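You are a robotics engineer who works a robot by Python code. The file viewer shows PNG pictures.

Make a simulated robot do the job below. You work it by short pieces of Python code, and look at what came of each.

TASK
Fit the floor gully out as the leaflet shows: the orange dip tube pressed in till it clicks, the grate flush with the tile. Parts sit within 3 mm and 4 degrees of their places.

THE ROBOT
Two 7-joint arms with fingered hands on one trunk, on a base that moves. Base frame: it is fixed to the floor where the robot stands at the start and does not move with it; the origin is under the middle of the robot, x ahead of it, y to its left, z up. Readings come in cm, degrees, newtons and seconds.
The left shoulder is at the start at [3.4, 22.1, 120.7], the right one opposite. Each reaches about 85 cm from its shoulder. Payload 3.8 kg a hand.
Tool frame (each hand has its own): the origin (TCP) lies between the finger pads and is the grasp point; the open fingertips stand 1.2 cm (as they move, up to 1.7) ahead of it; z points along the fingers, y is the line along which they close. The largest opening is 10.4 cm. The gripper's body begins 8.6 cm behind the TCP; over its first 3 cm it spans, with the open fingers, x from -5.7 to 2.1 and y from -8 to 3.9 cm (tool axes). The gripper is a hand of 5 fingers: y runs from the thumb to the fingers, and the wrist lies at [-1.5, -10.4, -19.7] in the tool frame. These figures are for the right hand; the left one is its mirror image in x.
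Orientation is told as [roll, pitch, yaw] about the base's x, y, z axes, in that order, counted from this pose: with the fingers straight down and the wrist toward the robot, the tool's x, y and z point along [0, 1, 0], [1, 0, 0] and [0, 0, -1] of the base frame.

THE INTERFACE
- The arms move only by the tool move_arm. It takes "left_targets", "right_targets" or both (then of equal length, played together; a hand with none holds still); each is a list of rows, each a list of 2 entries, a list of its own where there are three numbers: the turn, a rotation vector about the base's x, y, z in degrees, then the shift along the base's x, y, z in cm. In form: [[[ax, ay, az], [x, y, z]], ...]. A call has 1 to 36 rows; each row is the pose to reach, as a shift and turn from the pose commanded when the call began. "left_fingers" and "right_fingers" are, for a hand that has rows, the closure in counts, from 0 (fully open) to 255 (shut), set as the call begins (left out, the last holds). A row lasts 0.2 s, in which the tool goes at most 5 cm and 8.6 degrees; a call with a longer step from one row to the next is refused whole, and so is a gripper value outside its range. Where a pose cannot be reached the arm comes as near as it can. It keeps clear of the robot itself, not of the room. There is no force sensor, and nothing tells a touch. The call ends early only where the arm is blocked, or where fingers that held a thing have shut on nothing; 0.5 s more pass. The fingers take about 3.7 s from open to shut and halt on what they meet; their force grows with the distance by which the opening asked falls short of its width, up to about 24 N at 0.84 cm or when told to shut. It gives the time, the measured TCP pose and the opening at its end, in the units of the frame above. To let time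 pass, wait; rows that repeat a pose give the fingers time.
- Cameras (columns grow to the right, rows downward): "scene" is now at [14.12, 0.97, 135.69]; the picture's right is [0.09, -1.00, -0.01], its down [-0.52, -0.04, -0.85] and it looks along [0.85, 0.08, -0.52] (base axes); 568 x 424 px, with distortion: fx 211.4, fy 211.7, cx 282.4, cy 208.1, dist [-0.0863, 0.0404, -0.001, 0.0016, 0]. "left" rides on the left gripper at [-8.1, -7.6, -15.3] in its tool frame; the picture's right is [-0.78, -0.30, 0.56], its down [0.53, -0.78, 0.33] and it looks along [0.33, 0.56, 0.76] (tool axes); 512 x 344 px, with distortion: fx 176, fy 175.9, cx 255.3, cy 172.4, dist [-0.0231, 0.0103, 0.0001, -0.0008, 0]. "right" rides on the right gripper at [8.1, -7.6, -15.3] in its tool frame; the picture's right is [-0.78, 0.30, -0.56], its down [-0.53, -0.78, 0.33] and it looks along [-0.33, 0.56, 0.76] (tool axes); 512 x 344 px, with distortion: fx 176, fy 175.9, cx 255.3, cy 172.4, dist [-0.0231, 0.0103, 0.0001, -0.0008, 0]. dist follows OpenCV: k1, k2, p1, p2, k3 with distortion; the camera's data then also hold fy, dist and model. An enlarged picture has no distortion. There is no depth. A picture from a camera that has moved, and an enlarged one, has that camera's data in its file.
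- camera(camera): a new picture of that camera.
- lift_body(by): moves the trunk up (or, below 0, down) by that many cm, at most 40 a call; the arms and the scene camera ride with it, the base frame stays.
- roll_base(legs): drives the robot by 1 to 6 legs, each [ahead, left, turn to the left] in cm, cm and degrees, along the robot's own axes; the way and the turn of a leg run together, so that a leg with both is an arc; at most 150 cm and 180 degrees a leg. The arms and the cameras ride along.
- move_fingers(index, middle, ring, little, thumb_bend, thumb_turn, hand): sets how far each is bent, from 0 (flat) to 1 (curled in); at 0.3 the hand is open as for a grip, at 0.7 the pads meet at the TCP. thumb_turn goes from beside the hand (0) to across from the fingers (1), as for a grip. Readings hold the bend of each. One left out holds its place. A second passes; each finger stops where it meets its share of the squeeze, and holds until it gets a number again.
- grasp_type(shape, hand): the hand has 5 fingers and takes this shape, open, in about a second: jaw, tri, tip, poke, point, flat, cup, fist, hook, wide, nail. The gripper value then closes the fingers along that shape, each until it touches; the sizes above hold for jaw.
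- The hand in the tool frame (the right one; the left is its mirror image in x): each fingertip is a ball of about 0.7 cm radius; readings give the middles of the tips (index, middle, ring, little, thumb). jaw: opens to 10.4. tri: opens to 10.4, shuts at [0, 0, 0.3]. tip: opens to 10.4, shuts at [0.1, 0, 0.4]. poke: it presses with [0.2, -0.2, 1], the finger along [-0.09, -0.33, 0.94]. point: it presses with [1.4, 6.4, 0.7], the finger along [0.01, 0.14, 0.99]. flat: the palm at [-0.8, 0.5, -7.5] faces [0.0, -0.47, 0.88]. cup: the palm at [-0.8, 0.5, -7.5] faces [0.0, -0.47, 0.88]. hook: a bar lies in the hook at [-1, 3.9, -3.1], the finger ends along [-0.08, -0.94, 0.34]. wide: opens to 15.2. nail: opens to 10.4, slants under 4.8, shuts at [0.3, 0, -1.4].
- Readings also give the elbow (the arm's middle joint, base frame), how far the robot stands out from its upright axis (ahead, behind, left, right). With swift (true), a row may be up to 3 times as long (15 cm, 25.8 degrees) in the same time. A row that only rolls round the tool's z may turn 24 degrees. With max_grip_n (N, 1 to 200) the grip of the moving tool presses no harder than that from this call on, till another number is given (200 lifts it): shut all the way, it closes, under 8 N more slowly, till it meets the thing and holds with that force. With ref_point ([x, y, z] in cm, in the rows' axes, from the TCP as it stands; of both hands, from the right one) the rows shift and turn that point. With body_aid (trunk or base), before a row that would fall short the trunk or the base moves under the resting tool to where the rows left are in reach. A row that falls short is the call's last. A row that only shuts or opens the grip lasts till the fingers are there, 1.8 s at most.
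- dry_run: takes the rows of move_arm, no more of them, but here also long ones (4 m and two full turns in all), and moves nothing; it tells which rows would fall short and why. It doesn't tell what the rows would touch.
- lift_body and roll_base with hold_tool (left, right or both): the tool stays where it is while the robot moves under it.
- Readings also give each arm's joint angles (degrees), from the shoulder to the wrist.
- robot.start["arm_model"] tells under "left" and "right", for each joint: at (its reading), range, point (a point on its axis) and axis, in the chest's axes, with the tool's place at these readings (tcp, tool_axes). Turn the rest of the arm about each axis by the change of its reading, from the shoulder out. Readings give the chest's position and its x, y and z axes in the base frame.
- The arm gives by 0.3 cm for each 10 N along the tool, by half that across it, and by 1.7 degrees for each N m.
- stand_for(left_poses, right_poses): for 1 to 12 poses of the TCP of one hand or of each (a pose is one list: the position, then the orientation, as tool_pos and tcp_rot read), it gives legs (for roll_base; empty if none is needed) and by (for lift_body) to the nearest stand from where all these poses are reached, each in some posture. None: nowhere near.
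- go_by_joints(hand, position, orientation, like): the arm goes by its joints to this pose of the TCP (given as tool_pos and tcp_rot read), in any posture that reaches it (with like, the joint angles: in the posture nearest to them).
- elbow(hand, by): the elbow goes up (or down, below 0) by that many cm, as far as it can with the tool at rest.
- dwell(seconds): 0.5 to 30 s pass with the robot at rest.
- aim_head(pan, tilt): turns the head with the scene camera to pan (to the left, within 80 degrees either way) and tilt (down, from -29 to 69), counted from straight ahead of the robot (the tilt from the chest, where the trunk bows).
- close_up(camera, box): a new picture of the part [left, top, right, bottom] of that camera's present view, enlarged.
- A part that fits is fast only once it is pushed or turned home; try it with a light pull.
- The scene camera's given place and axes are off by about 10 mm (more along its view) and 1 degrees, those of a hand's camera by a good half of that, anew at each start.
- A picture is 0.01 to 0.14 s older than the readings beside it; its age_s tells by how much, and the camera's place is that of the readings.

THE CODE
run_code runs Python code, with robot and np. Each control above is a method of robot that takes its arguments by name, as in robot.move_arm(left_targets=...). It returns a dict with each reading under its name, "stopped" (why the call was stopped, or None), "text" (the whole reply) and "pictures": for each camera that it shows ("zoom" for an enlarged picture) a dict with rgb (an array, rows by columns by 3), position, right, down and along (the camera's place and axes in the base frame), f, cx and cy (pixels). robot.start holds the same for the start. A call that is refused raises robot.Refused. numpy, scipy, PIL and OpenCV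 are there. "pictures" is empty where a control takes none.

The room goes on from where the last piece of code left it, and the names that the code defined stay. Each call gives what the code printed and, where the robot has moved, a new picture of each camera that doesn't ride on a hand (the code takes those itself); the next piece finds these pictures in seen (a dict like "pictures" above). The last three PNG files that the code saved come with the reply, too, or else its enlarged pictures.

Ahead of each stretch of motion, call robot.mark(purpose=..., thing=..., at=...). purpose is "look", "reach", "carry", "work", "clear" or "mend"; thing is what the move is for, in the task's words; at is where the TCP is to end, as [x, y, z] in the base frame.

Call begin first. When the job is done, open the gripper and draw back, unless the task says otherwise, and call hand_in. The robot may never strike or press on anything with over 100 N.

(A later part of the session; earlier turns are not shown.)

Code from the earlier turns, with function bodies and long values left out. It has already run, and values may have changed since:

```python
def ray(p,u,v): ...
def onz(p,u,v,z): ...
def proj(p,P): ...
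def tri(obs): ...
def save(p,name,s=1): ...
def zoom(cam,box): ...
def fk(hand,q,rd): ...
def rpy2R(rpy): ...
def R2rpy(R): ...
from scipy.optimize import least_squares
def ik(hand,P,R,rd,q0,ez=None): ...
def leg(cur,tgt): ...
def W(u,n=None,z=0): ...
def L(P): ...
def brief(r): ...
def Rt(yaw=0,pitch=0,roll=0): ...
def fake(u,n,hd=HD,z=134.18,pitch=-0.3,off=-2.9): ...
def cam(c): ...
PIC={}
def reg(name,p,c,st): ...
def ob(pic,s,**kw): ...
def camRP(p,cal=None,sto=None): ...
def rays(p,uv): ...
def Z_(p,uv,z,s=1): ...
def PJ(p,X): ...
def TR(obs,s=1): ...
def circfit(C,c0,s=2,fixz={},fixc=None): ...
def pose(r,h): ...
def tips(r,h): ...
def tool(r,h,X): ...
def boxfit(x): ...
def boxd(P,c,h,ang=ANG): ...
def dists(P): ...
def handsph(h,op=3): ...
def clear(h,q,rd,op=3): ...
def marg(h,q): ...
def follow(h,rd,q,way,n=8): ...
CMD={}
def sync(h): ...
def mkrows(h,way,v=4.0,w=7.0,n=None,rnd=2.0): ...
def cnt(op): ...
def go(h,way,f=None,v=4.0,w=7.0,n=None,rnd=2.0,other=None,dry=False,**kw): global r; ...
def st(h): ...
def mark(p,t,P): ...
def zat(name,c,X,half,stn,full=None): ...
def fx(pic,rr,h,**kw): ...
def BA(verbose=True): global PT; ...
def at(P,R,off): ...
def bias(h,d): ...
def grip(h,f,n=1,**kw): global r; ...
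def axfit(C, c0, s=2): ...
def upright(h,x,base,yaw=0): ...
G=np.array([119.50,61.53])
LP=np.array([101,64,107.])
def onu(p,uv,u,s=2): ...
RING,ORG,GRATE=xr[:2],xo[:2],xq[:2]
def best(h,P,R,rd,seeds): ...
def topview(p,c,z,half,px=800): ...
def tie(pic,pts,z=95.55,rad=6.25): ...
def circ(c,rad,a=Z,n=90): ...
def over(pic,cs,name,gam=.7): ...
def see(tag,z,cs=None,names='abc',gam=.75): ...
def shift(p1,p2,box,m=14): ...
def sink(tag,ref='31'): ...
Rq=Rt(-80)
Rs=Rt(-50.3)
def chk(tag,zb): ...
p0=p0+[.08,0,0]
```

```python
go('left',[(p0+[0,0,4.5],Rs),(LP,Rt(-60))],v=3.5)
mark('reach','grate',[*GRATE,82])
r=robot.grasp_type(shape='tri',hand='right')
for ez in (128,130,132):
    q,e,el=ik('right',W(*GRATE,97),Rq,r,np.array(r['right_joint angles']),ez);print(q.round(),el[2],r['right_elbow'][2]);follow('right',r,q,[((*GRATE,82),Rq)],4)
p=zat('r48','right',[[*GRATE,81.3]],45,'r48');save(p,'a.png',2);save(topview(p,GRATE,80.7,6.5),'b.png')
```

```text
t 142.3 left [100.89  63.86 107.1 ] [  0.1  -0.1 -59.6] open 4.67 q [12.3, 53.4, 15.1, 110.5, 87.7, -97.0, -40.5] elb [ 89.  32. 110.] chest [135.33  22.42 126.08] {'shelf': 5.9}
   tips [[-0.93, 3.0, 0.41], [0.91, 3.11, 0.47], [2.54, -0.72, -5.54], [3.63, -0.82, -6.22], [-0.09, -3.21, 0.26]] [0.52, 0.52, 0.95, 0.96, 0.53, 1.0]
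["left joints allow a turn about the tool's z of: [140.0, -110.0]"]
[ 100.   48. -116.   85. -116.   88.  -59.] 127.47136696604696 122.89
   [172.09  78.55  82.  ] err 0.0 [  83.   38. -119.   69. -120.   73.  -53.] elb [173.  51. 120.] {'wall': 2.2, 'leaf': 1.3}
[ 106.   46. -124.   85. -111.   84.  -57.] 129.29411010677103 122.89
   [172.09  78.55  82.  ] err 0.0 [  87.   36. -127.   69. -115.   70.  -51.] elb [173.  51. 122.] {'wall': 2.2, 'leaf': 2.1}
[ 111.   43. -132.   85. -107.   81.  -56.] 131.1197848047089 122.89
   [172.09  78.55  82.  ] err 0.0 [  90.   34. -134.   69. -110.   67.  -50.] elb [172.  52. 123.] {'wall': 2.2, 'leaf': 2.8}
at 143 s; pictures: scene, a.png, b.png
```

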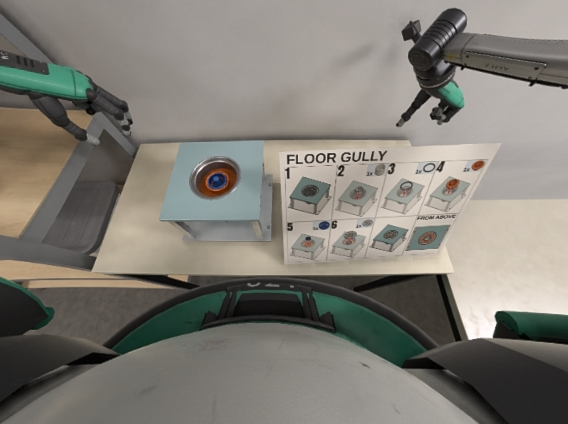

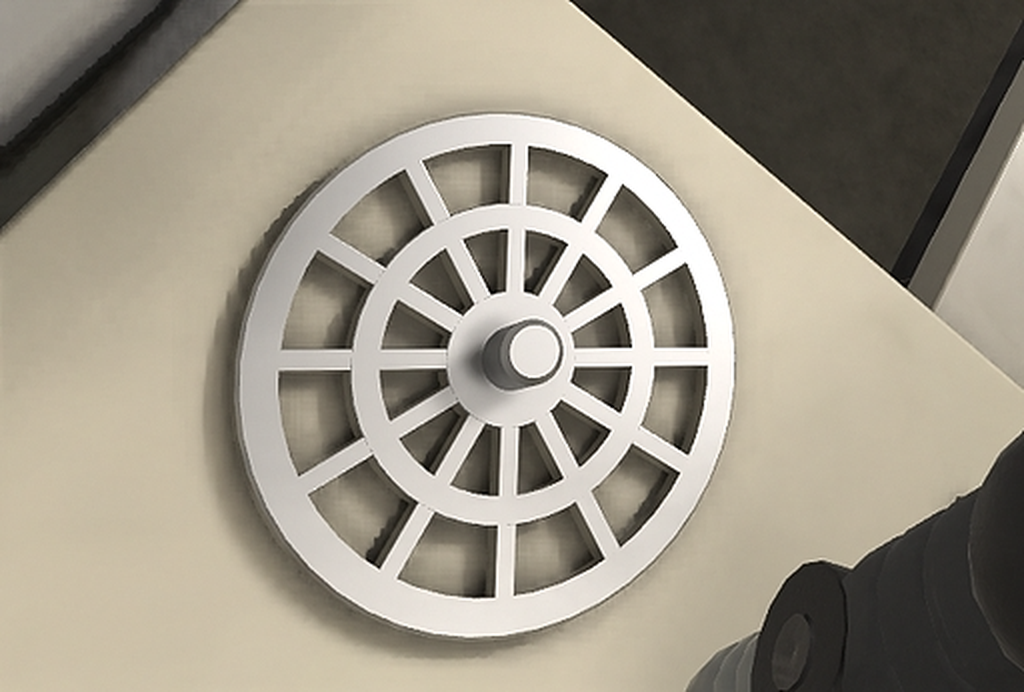

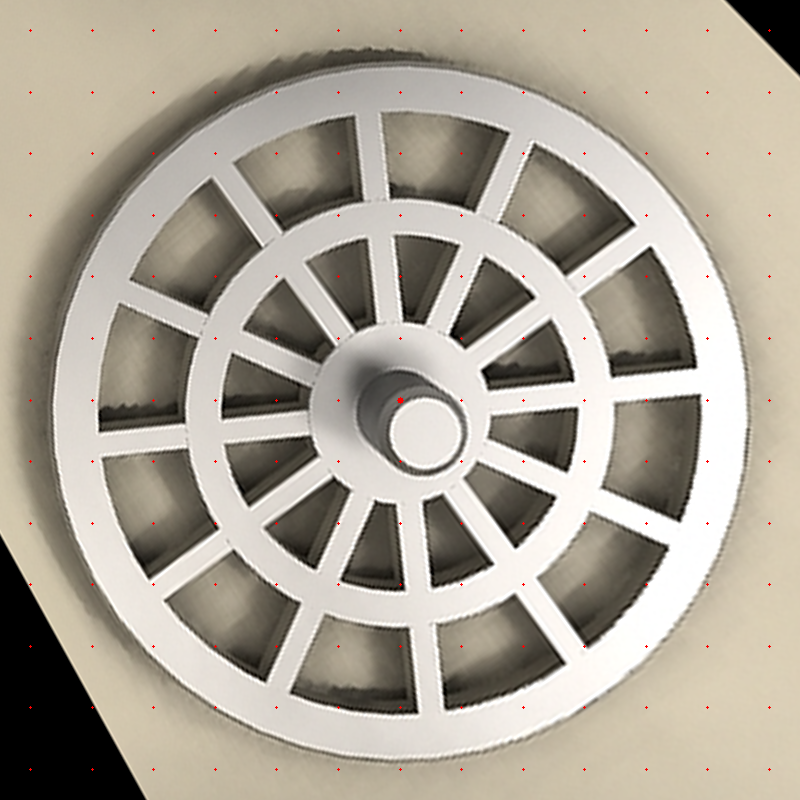

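```python
r=robot.elbow(hand='right',by=8);st('right');print(r['stopped'])
bias('right',[0,.27,-.08])
go('right',[((*GRATE,84.4),Rq)],f=cnt(2.3),n=12,max_grip_n=10)
r49=r
p=zat('r49','right',[[*GRATE,82]],60,'r49');save(p,'a.png',2);save(topview(p,L(r['right_tool_pos']),80.7,6.5),'b.png')
follow('right',r,r['right_joint angles'],[((*GRATE,82),Rq)],2);
```

```text
t 144.6 right [172.    78.72  96.76] [ -0.2   0.  -79.6] open 10.3 q [107.0, 44.5, -127.7, 84.1, -109.4, 82.4, -57.1] elb [176.  49. 130.] chest [135.23  22.4  126.22] {'wall': 2.0}
   tips [[0.84, 5.38, 0.4], [-0.95, 5.9, 0.44], [-2.38, -0.67, -5.59], [-3.62, -0.85, -6.22], [-0.04, -5.88, 0.17]] [0.33, 0.3, 0.95, 0.96, 0.3, 0.97]
None
t 147.4 right [172.1   78.17  84.48] [ -0.2   0.  -79.6] open 2.4 q [88.8, 39.7, -123.6, 73.4, -116.9, 74.0, -52.3] elb [174.  51. 123.] chest [135.15  22.44 126.13] {'leaf': 3.3, 'wall': 2.4}
   tips [[0.83, 1.78, 0.38], [-0.88, 1.83, 0.4], [-2.53, -0.72, -5.53], [-3.69, -0.82, -6.23], [-0.01, -1.92, 0.23]] [0.62, 0.62, 0.95, 0.96, 0.61, 1.0]
["right joints allow a turn about the tool's z of: [50.0, -80.0]"]
   [172.09  78.55  82.  ] err 0.0 [  85.   37. -124.   68. -117.   71.  -52.] elb [173.  51. 121.] {'leaf': 1.8, 'wall': 2.2}
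at 147 s; pictures: scene, a.png, b.png
```

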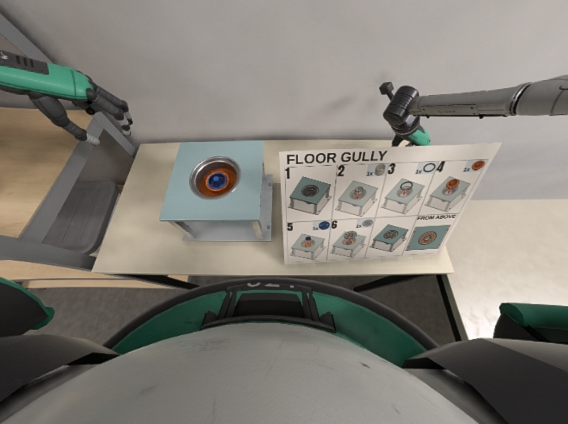

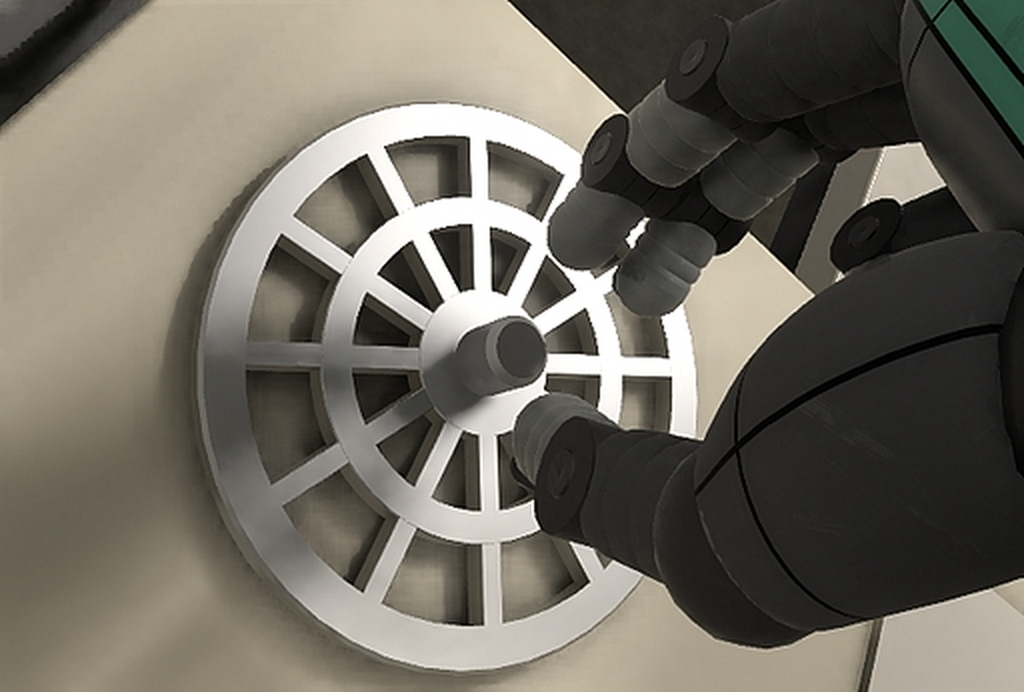

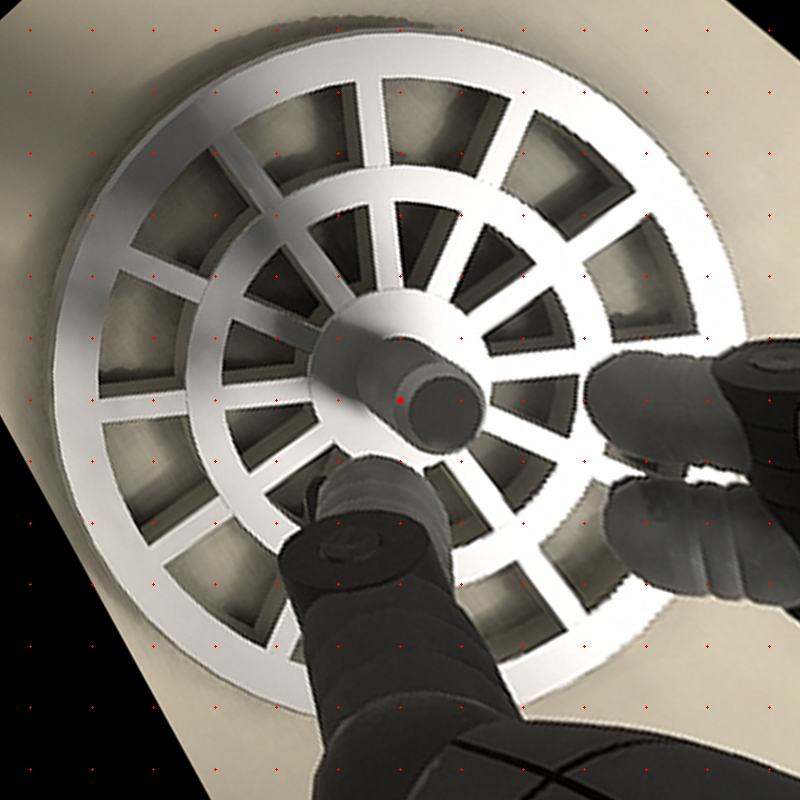

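```python
p0=L(CMD['right'][0])+[-.08,.31,0]
go('right',[(p0-[0,0,.8],Rq),(p0-[0,0,2.5],Rq)],v=.5,rnd=0)
r50=r
p=zat('r50','right',[[*GRATE,81.5]],70,'r50');save(p,'a.png',2);save(topview(p,L(r['right_tool_pos']),80.7,6.5),'b.png')
```

```text
t 149.2 right [171.93  78.5   81.89] [ -0.2   0.  -79.6] open 2.4 q [85.2, 37.0, -123.6, 68.4, -117.0, 71.4, -52.2] elb [173.  51. 121.] chest [135.15  22.43 126.13] {'leaf': 1.8, 'wall': 2.1}
   tips [[0.83, 1.78, 0.38], [-0.88, 1.83, 0.4], [-2.53, -0.72, -5.53], [-3.69, -0.82, -6.23], [-0.01, -1.92, 0.23]] [0.62, 0.62, 0.95, 0.96, 0.61, 1.0]
["right joints allow a turn about the tool's z of: [40.0, -80.0]"]
at 149 s; pictures: scene, a.png, b.png
```

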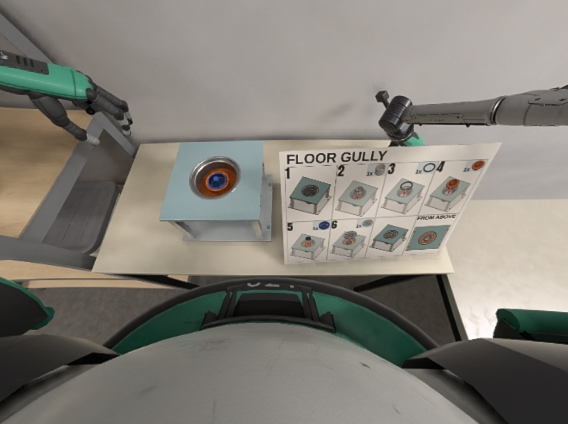

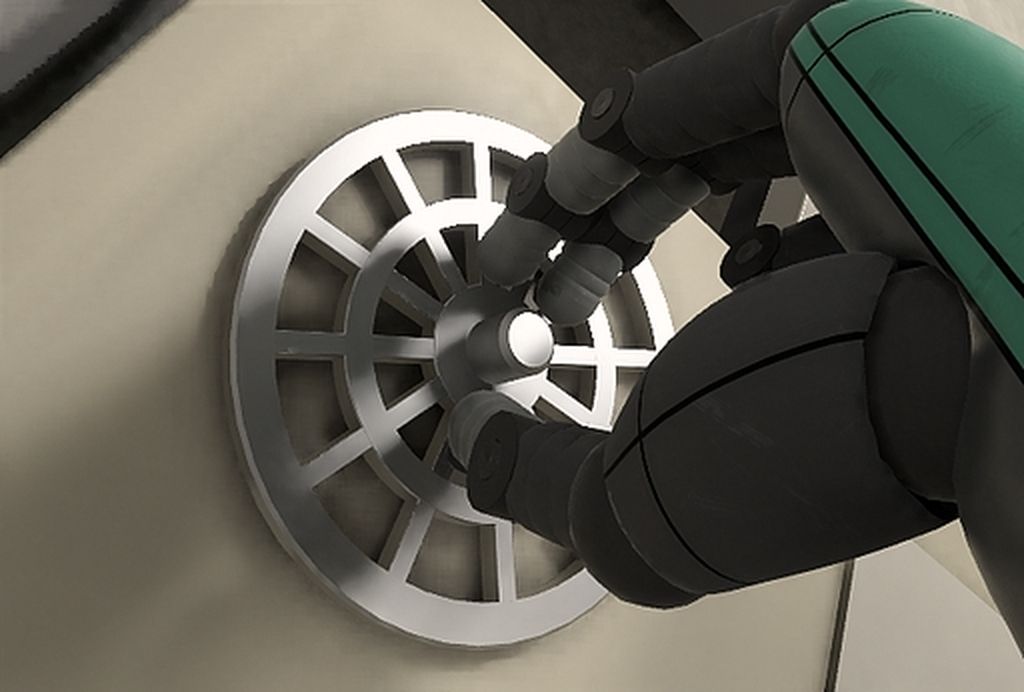

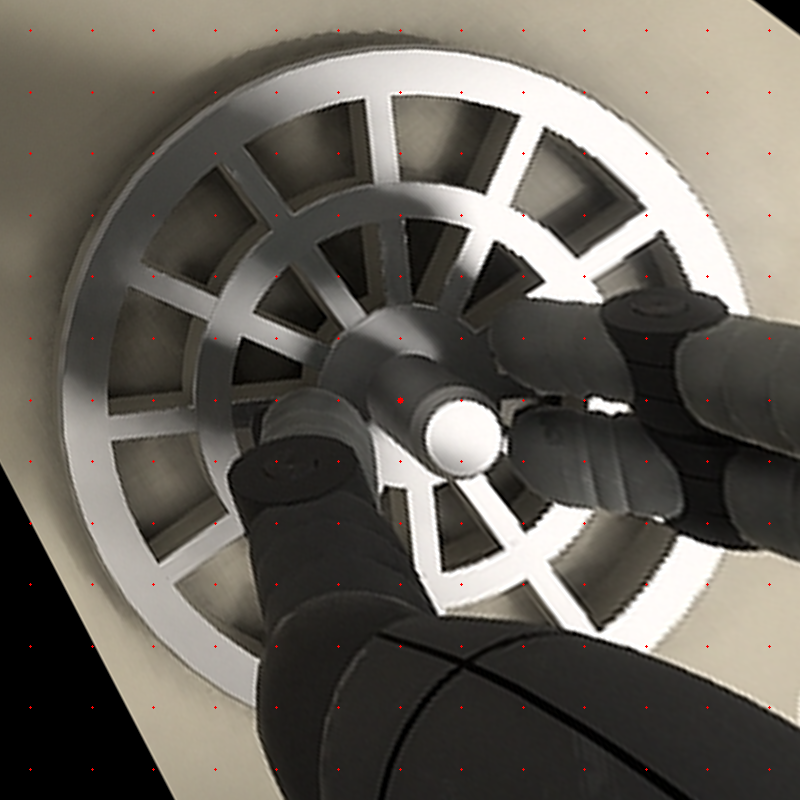

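```python
grip('right',255,max_grip_n=7)
zat('r51','right',[[*GRATE,81.5]],70,'r51')
mark('carry','grate',[*G,96.8])
go('right',[(p0+[0,0,.3],Rq)],v=.8)
p=zat('r52','right',[[*GRATE,84.3]],70,'r52');save(p,'a.png',2)
print(shift('r51','r52',[260,200,420,560])-shift('r51','r52',[700,280,950,520]))
```

```text
t 150.9 right [171.93  78.51  81.88] [ -0.2   0.  -79.6] open 0.97 q [85.2, 37.0, -123.6, 68.4, -117.0, 71.3, -52.2] elb [173.  51. 121.] chest [135.17  22.45 126.13] {'leaf': 1.8, 'wall': 2.1}
   tips [[0.74, 0.89, 0.38], [-0.86, 1.04, 0.38], [-2.47, -0.75, -6.0], [-3.69, -0.78, -6.54], [-0.04, -1.09, 0.21]] [0.69, 0.67, 0.98, 0.99, 0.65, 1.0]
["right joints allow a turn about the tool's z of: [40.0, -80.0]"]
t 152.3 right [172.12  78.58  84.63] [ -0.2   0.  -79.6] open 0.0 q [88.6, 39.4, -123.1, 72.4, -116.8, 74.0, -53.0] elb [174.  51. 123.] chest [135.16  22.43 126.13] {'leaf': 3.5, 'wall': 2.1}
   tips [[0.87, 0.42, 0.43], [-0.95, 0.47, 0.32], [-2.45, -0.7, -5.48], [-3.57, -0.96, -6.11], [0.03, -0.75, 0.27]] [0.7, 0.71, 0.95, 0.96, 0.71, 1.0]
["right joints allow a turn about the tool's z of: [50.0, -80.0]", 'stopped in row 5 (right hand): the held thing left the tool; the commanded pose is now the measured one']
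[ 1.5 10. ]
at 152 s; pictures: scene, a.png
```

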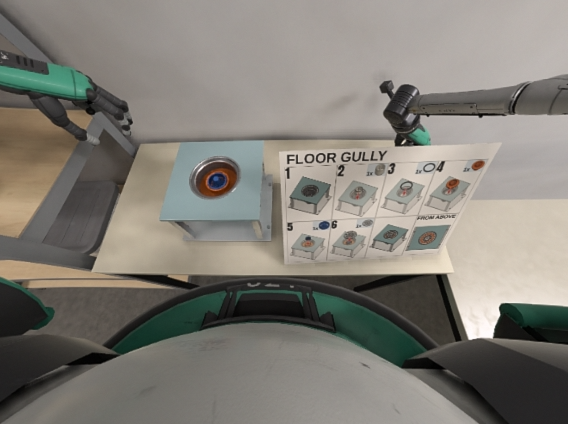

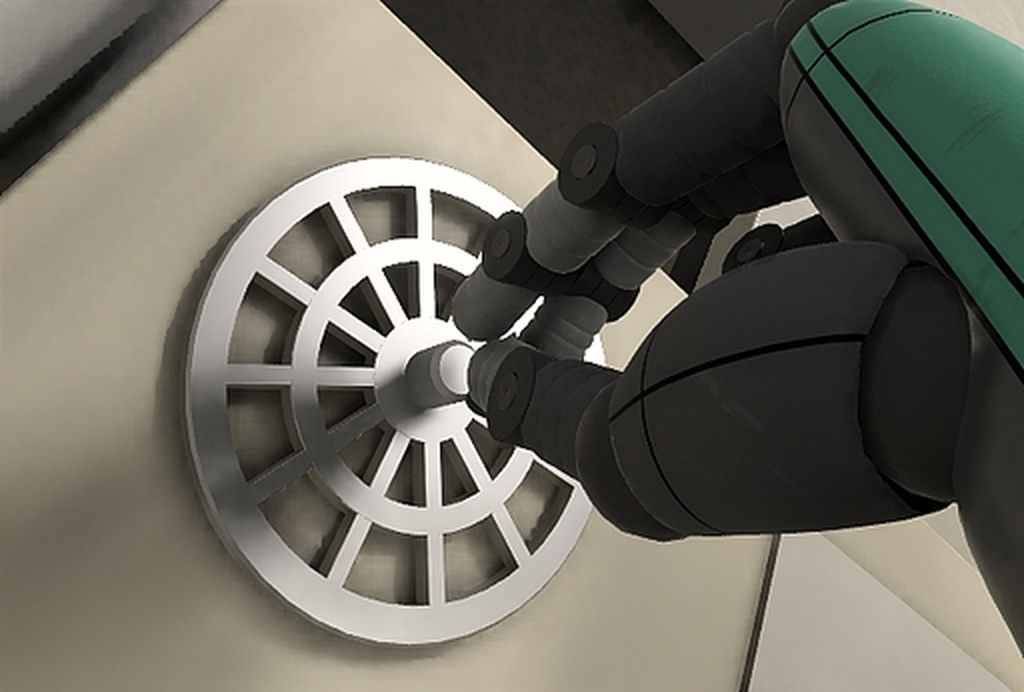

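```python
over('r51',[],'a.png',.5);save(topview(PIC['r52'],L(r['right_tool_pos']),80.7,6.5),'b.png')
print(L(CMD['right'][0]),p0)
for k,pts in (('r49',[(204,355),(440,103),(697,392),(468,671)]),('r50',[(230,350),(437,110),(480,647),(674,329)]),('r48',[(240,385),(505,114),(735,365),(478,637)])):
    o,d=rays(PIC[k],np.array(pts)/2)
    s=least_squares(lambda x:np.linalg.norm((o+d*((x[2]-o[2])/d[:,2:]))[:,:2]-x[:2],axis=1)-5.63,[*GRATE,80.7]);print(k,s.x,s.fun)
```

```text
[172.12  78.58  84.63] [172.01  78.86  84.4 ]
r49 [172.07  78.5   80.79] [-0.01  0.01 -0.01  0.01]
r50 [171.97  78.63  80.9 ] [ 0.03 -0.03 -0.03  0.02]
r48 [172.08  78.31  80.76] [ 0. -0.  0. -0.]
at 152 s; pictures: a.png, b.png
```

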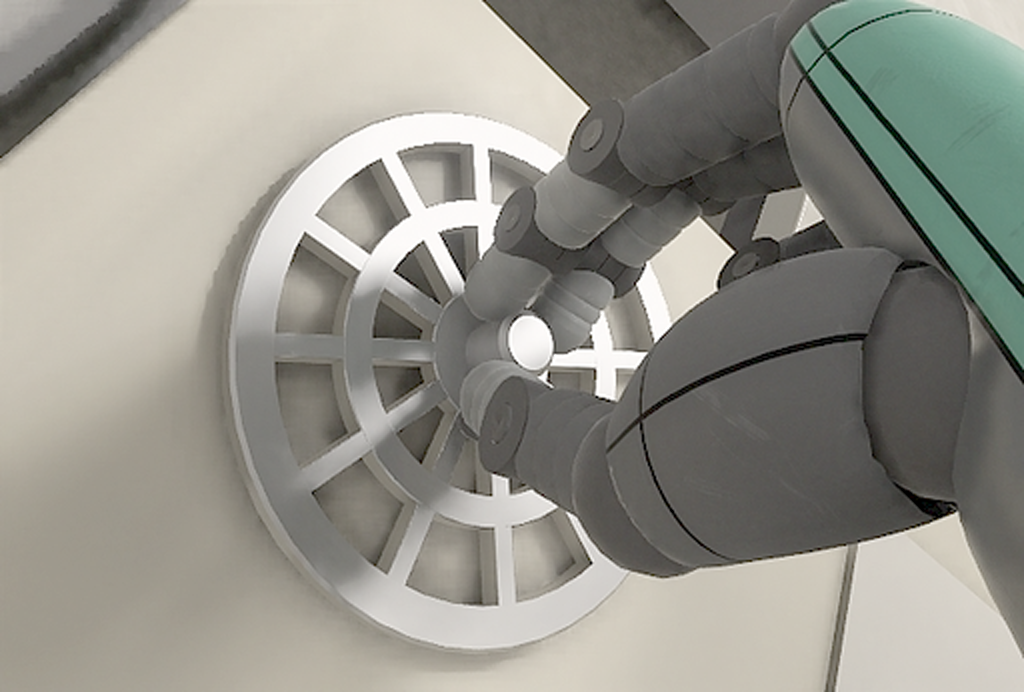

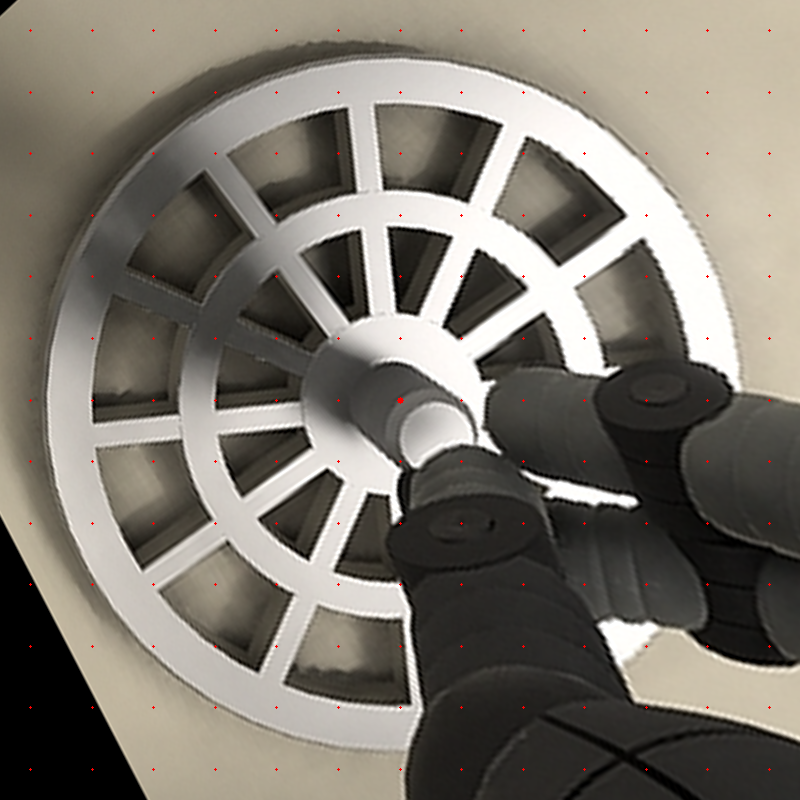

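```python
mark('mend','grate',[*GRATE,81.9])
p0=L(CMD['right'][0])+[-.22,-.03,0]
go('right',[(p0-[0,0,.7],Rq)],f=cnt(2.2),n=3)
go('right',[(p0-[0,0,2.75],Rq)],v=.5)
zat('r53','right',[[*GRATE,81.5]],70,'r53');over('r53',[],'a.png',.6)
grip('right',255,max_grip_n=200)
zat('r54','right',[[*GRATE,81.5]],70,'r54');over('r54',[],'b.png',.6)
```

```text
t 153.3 right [171.96  78.66  83.95] [ -0.3   0.  -80.2] open 2.03 q [87.6, 38.5, -123.0, 71.1, -116.6, 73.7, -52.6] elb [173.  51. 122.] chest [135.15  22.44 126.13] {'leaf': 3.1, 'wall': 1.9}
   tips [[0.87, 1.85, 0.39], [-0.89, 1.84, 0.38], [-2.45, -0.7, -5.48], [-3.57, -0.96, -6.11], [0.04, -1.89, 0.3]] [0.61, 0.61, 0.95, 0.96, 0.63, 1.0]
["right joints allow a turn about the tool's z of: [50.0, -80.0]"]
t 154.7 right [171.85  78.56  81.89] [ -0.2   0.  -80.1] open 2.02 q [84.9, 36.8, -123.1, 68.1, -116.9, 71.8, -52.0] elb [173.  51. 121.] chest [135.16  22.45 126.13] {'leaf': 1.9, 'wall': 2.0}
   tips [[0.87, 1.85, 0.39], [-0.89, 1.84, 0.38], [-2.45, -0.7, -5.48], [-3.57, -0.96, -6.11], [0.04, -1.89, 0.3]] [0.61, 0.61, 0.95, 0.96, 0.63, 1.0]
["right joints allow a turn about the tool's z of: [40.0, -80.0]"]
t 157.0 right [171.97  78.55  81.9 ] [ -0.3   0.  -80.1] open 0.58 q [84.8, 36.7, -123.1, 67.9, -117.0, 71.7, -52.0] elb [173.  51. 121.] chest [135.16  22.46 126.13] {'leaf': 1.8, 'wall': 2.0}
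   tips [[0.87, 0.64, 0.28], [-0.87, 1.15, 0.43], [-2.54, -0.64, -6.41], [-3.62, -0.69, -6.92], [-0.04, -0.87, 0.26]] [0.71, 0.66, 1.0, 1.0, 0.68, 1.0]
["right joints allow a turn about the tool's z of: [40.0, -80.0]"]
at 157 s; pictures: scene, a.png, b.png
```

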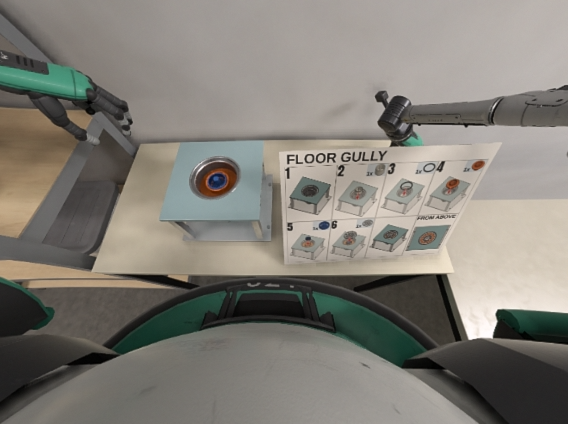

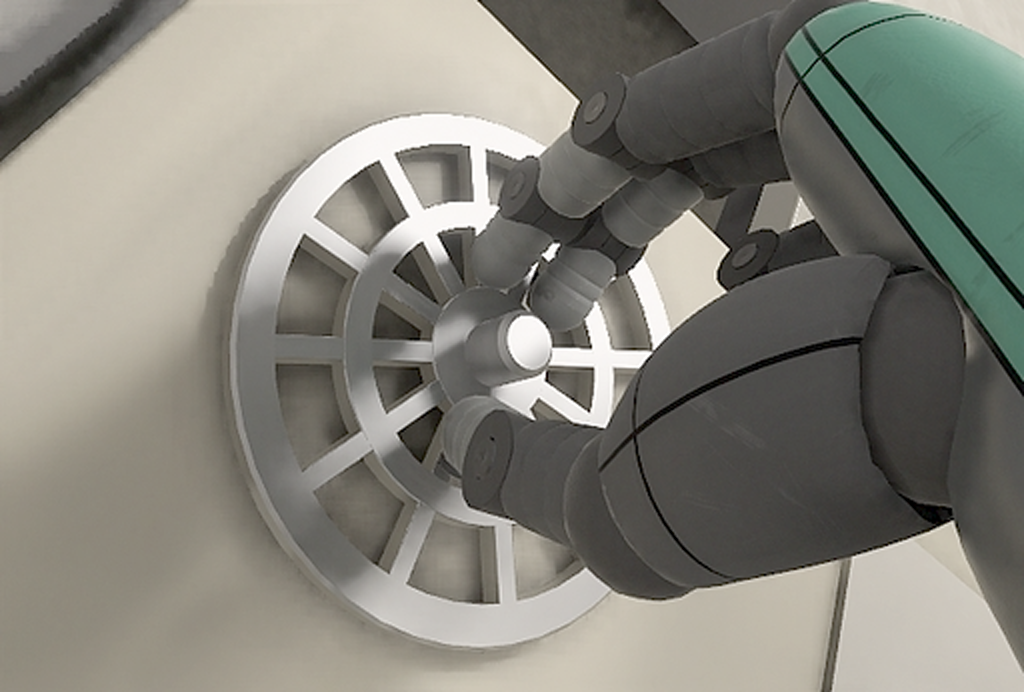

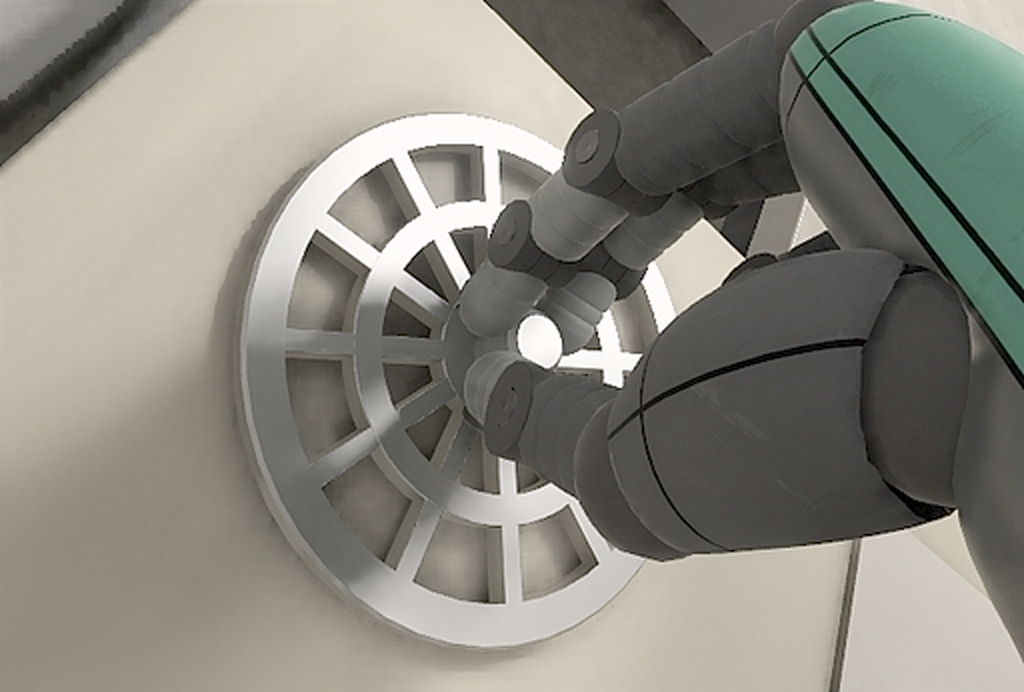

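```python
mark('carry','grate',[*G,96.8])
go('right',[(p0-[0,0,.75],Rq)],v=.45)
zat('r55','right',[[*GRATE,83.5]],70,'r55');over('r55',[],'a.png',.6)
print(shift('r54','r55',[260,200,420,560])-shift('r54','r55',[830,40,1000,260]),shift('r54','r55',[400,470,560,640])-shift('r54','r55',[830,40,1000,260]))
```

```text
t 158.6 right [171.94  78.67  83.85] [ -0.2   0.1 -80.2] open 0.35 q [87.5, 38.7, -122.8, 71.3, -116.8, 73.8, -52.5] elb [173.  51. 123.] chest [135.19  22.48 126.13] {'leaf': 3.0, 'wall': 2.0}
   tips [[0.71, 0.04, 0.05], [-0.97, 1.44, 0.62], [-2.53, -0.4, -6.62], [-3.7, -0.51, -7.13], [-0.05, -0.6, 0.18]] [0.72, 0.63, 1.0, 1.0, 0.7, 1.0]
["right joints allow a turn about the tool's z of: [50.0, -80.0]"]
[13.  -7.5] [ 0.  -0.5]
at 159 s; pictures: scene, a.png
```

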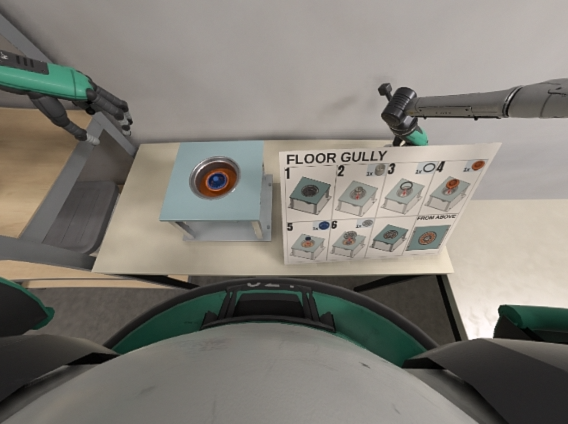

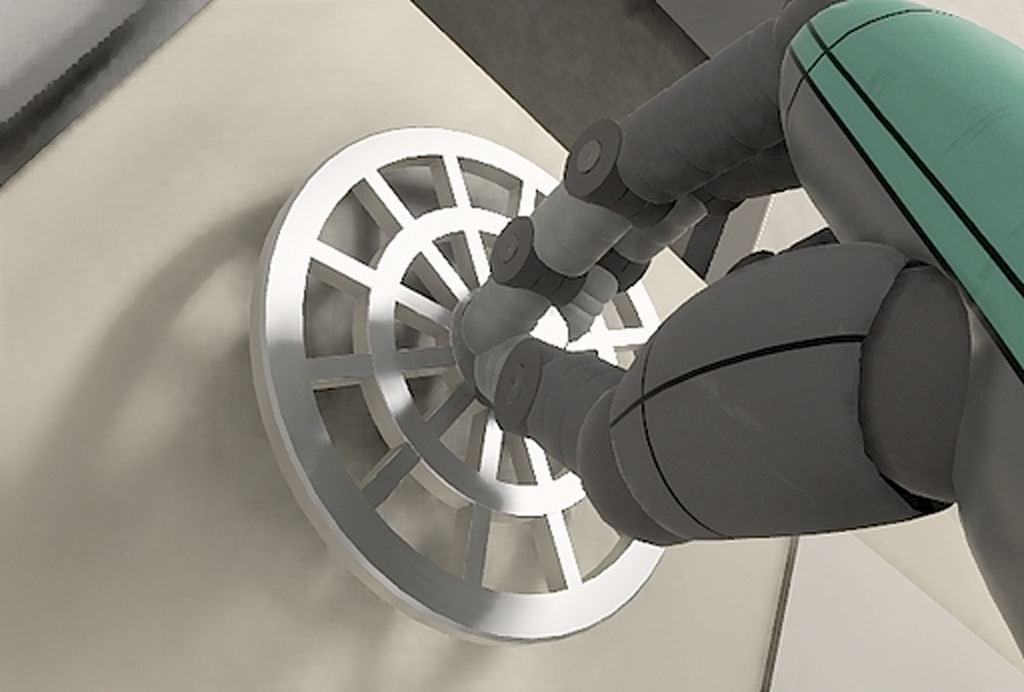

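```python
mark('mend','grate',[*GRATE,81.9])
go('right',[(p0-[0,0,2.55],Rq)],v=.6,max_grip_n=15)
grip('right',cnt(2.2))
r56=r
p=zat('r56','right',[[*GRATE,81.5]],70,'r56');over('r56',[],'a.png',.6);save(topview(p,L(r['right_tool_pos']),80.8,6.5),'b.png')
```

```text
t 160.1 right [171.95  78.54  82.2 ] [ -0.2   0.  -80.2] open 0.45 q [85.2, 37.1, -122.8, 68.6, -117.1, 72.2, -52.2] elb [173.  51. 121.] chest [135.18  22.47 126.13] {'leaf': 2.0, 'wall': 2.0}
   tips [[0.69, 0.08, 0.14], [-1.11, 1.3, 0.35], [-2.53, -0.4, -6.62], [-3.7, -0.51, -7.13], [0.12, -0.72, 0.17]] [0.72, 0.65, 1.0, 1.0, 0.69, 1.0]
["right joints allow a turn about the tool's z of: [40.0, -80.0]"]
t 161.7 right [171.95  78.55  82.17] [ -0.2   0.  -80.2] open 2.3 q [85.1, 37.0, -122.8, 68.3, -117.0, 72.1, -52.3] elb [173.  51. 121.] chest [135.15  22.44 126.13] {'leaf': 2.0, 'wall': 1.9}
   tips [[0.83, 1.8, 0.39], [-0.92, 1.79, 0.41], [-2.47, -0.61, -5.74], [-3.72, -0.75, -6.29], [0.12, -1.8, 0.33]] [0.61, 0.61, 0.96, 0.97, 0.61, 1.0]
["right joints allow a turn about the tool's z of: [40.0, -80.0]"]
at 162 s; pictures: scene, a.png, b.png
```

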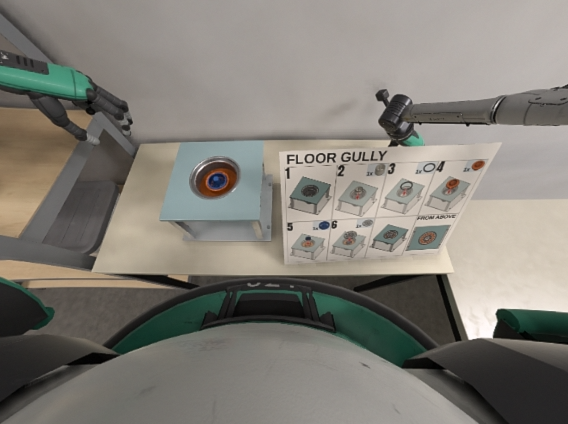

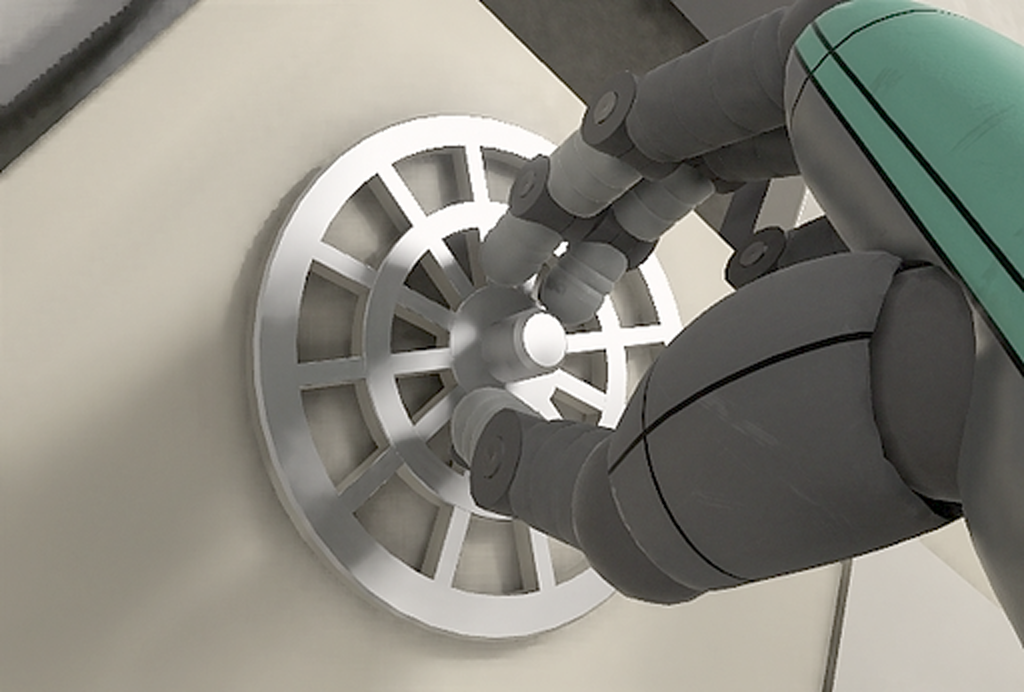

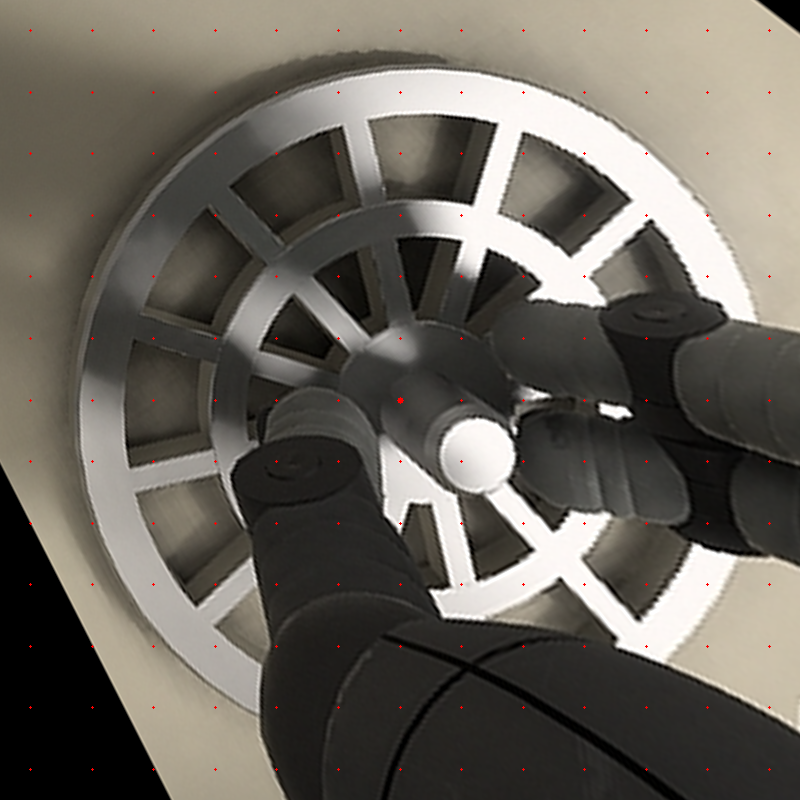

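```python
p0=p0+[.27,-.21,0]
go('right',[(p0-[0,0,2.8],Rq)],n=2)
r=robot.move_fingers(index=.665,middle=.665,thumb_bend=.64,hand='right');st('right')
p=zat('r57','right',[[*GRATE,81.5]],70,'r57');over('r57',[],'a.png',.6)
r=robot.move_fingers(thumb_bend=.78,hand='right');st('right');print(r['text'])
p=zat('r58','right',[[*GRATE,81.5]],70,'r58');over('r58',[],'b.png',.6);save(topview(p,L(r['right_tool_pos']),80.8,6.5),'c.png')
```

```text
t 162.5 right [172.14  78.41  81.96] [ -0.2   0.  -80.2] open 2.29 q [84.9, 37.4, -123.0, 68.5, -117.3, 71.8, -52.0] elb [173.  51. 121.] chest [135.16  22.45 126.13] {'leaf': 1.7, 'wall': 2.2}
   tips [[0.76, 1.81, 0.42], [-0.92, 1.79, 0.41], [-2.48, -0.68, -5.5], [-3.61, -0.83, -6.2], [0.12, -1.8, 0.33]] [0.61, 0.61, 0.95, 0.96, 0.61, 1.0]
["right joints allow a turn about the tool's z of: [40.0, -80.0]"]
t 163.4 right [172.15  78.41  81.93] [ -0.2   0.  -80.2] open 1.38 q [84.8, 37.3, -123.0, 68.5, -117.3, 71.7, -52.1] elb [173.  51. 121.] chest [135.16  22.44 126.13] {'leaf': 1.7, 'wall': 2.2}
   tips [[0.67, 1.42, 0.38], [-1.09, 1.26, 0.38], [-2.48, -0.68, -5.5], [-3.61, -0.83, -6.2], [0.07, -1.58, 0.33]] [0.65, 0.66, 0.95, 0.96, 0.63, 1.0]
t 164.7 right [172.12  78.37  81.99] [ -0.2   0.  -80.2] open 0.13 q [85.0, 37.5, -123.0, 68.7, -117.4, 71.8, -52.0] elb [173.  51. 121.] chest [135.12  22.44 126.14] {'leaf': 1.8, 'wall': 2.2}
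   tips [[0.61, 1.66, 0.5], [-1.16, 1.76, 0.49], [-2.48, -0.68, -5.5], [-3.61, -0.83, -6.2], [0.48, 0.21, -0.27]] [0.62, 0.61, 0.95, 0.96, 0.75, 1.0]
clock: 164.7
left_tool_pos: [119.53, 1.91, 106.98]
left_tcp_rot: [0.1, -0.1, -1.1]
left_opening: 4.67
left_shape: tri
left_bend: [0.52, 0.52, 0.95, 0.96, 0.53, 1.0]
left_fingertips: [[-0.93, 3.0, 0.41], [0.91, 3.11, 0.47], [2.54, -0.72, -5.54], [3.63, -0.82, -6.22], [-0.09, -3.21, 0.26]]
left_joint angles: [12.4, 53.4, 15.0, 110.6, 87.7, -97.0, -40.4]
left_elbow: [92.76, -19.38, 109.87]
right_tool_pos: [187.71, -23.11, 81.99]
right_tcp_rot: [-0.2, 0.0, -21.7]
right_opening: 0.13
right_shape: fingers
right_bend: [0.62, 0.61, 0.95, 0.96, 0.75, 1.0]
right_fingertips: [[0.61, 1.66, 0.5], [-1.16, 1.76, 0.49], [-2.48, -0.68, -5.5], [-3.61, -0.83, -6.2], [0.48, 0.21, -0.27]]
right_joint angles: [85.0, 37.5, -123.0, 68.7, -117.4, 71.8, -52.0]
right_elbow: [174.09, -47.21, 121.11]
trunk travel left (down, up): [-33.2, 12.5]
robot x, y, heading: [127.69, -50.35, 58.7]
stands out: [57.1, 39.3, 53.1, 45.5]
chest position: [126.93, -51.47, 126.14]
chest axes: [[0.5168, 0.8551, -0.0426], [-0.8558, 0.5172, -0.0003], [0.0217, 0.0366, 0.9991]]
head pan, tilt: [0.0, 61.9]
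at 165 s; pictures: scene, a.png, b.png, c.png
```

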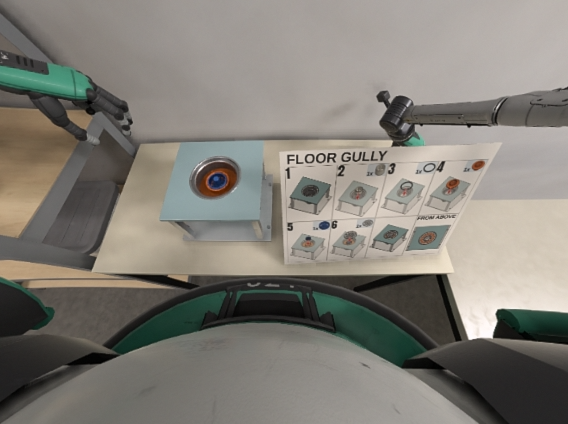

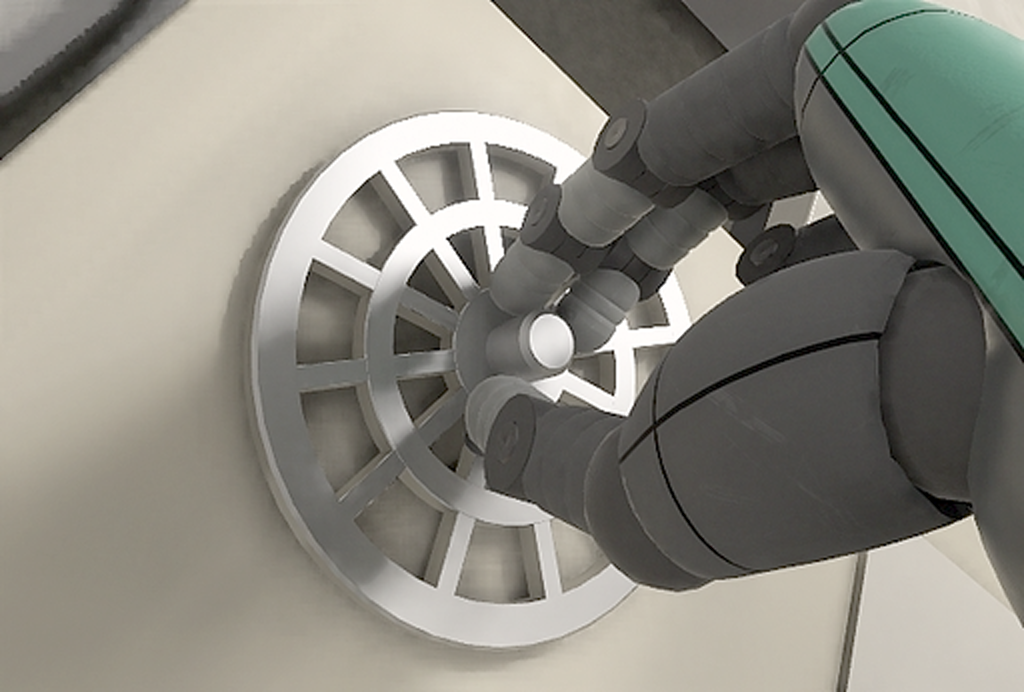

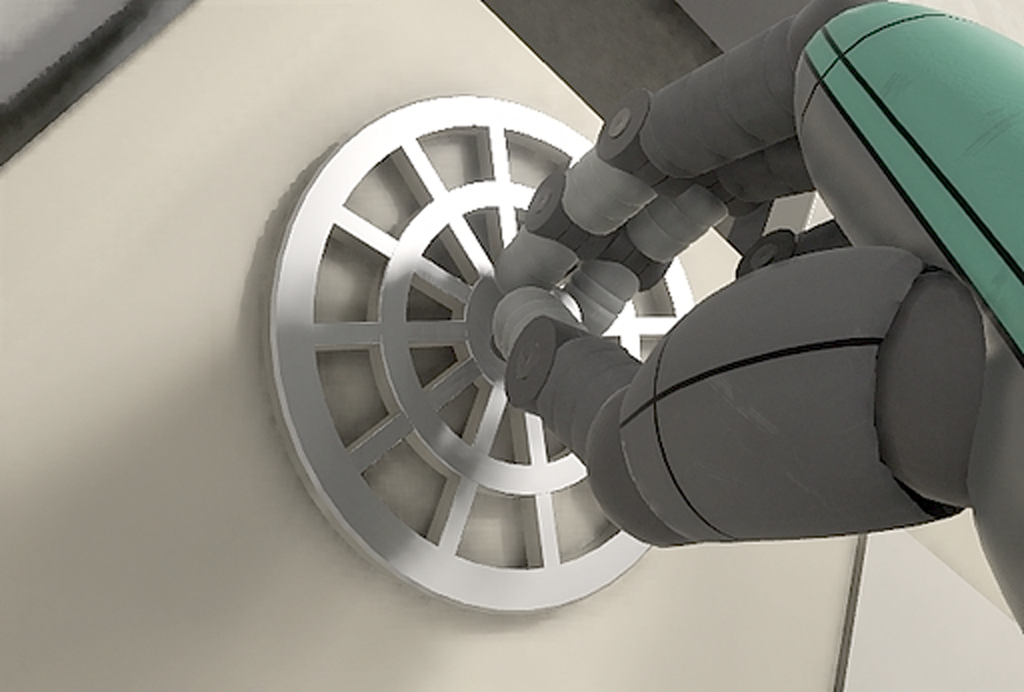

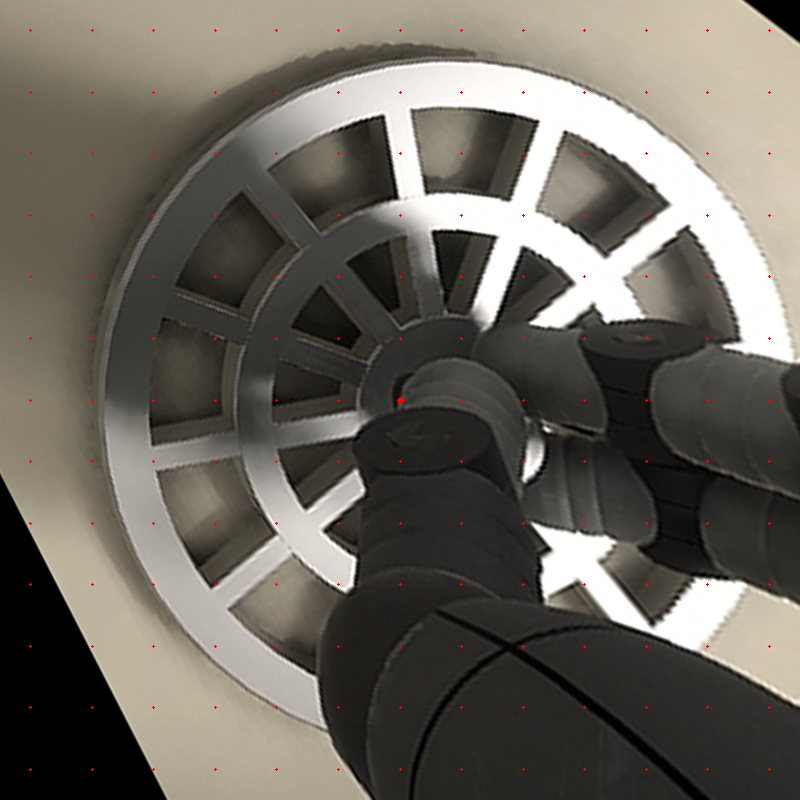

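```python
r=robot.move_fingers(index=.57,middle=.57,thumb_bend=.62,hand='right');st('right')
go('right',[(p0+[.5,0,0],Rq)],v=1)
r=robot.grasp_type(shape='tip',hand='right');st('right')
r59=r
p=zat('r59','right',[[*GRATE,81.5]],65,'r59');save(topview(p,L(r['right_tool_pos']),80.8,6.5),'a.png')
```

```text
t 165.7 right [172.17  78.31  81.84] [ -0.3   0.  -80.2] open 2.99 q [84.9, 37.5, -123.0, 68.7, -117.4, 71.7, -52.0] elb [173.  51. 121.] chest [135.14  22.44 126.13] {'leaf': 1.7, 'wall': 2.2}
   tips [[0.6, 2.42, 0.39], [-1.01, 2.58, 0.49], [-2.48, -0.68, -5.5], [-3.61, -0.83, -6.2], [-0.32, -1.94, 0.15]] [0.56, 0.56, 0.95, 0.96, 0.6, 1.0]
t 167.1 right [172.72  78.48  84.73] [ -0.2   0.  -80.2] open 2.94 q [88.5, 40.4, -122.6, 72.9, -117.2, 74.3, -53.1] elb [174.  50. 123.] chest [135.15  22.43 126.13] {'leaf': 3.4, 'wall': 2.2}
   tips [[0.6, 2.42, 0.39], [-1.08, 2.5, 0.48], [-2.48, -0.68, -5.5], [-3.61, -0.83, -6.2], [-0.39, -1.78, 0.24]] [0.56, 0.57, 0.95, 0.96, 0.61, 1.0]
["right joints allow a turn about the tool's z of: [50.0, -80.0]"]
t 168.0 right [172.73  78.48  84.7 ] [ -0.2   0.  -80.2] open 9.04 q [88.5, 40.4, -122.6, 72.8, -117.2, 74.3, -53.1] elb [174.  50. 123.] chest [135.15  22.43 126.13] {'leaf': 3.4, 'wall': 2.2}
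   tips [[0.11, 5.82, 0.21], [-0.89, -0.47, -4.34], [-2.48, -0.68, -5.5], [-3.61, -0.83, -6.2], [-0.01, -5.78, 0.21]] [0.32, 0.9, 0.95, 0.96, 0.34, 0.98]
at 168 s; pictures: scene, a.png
```

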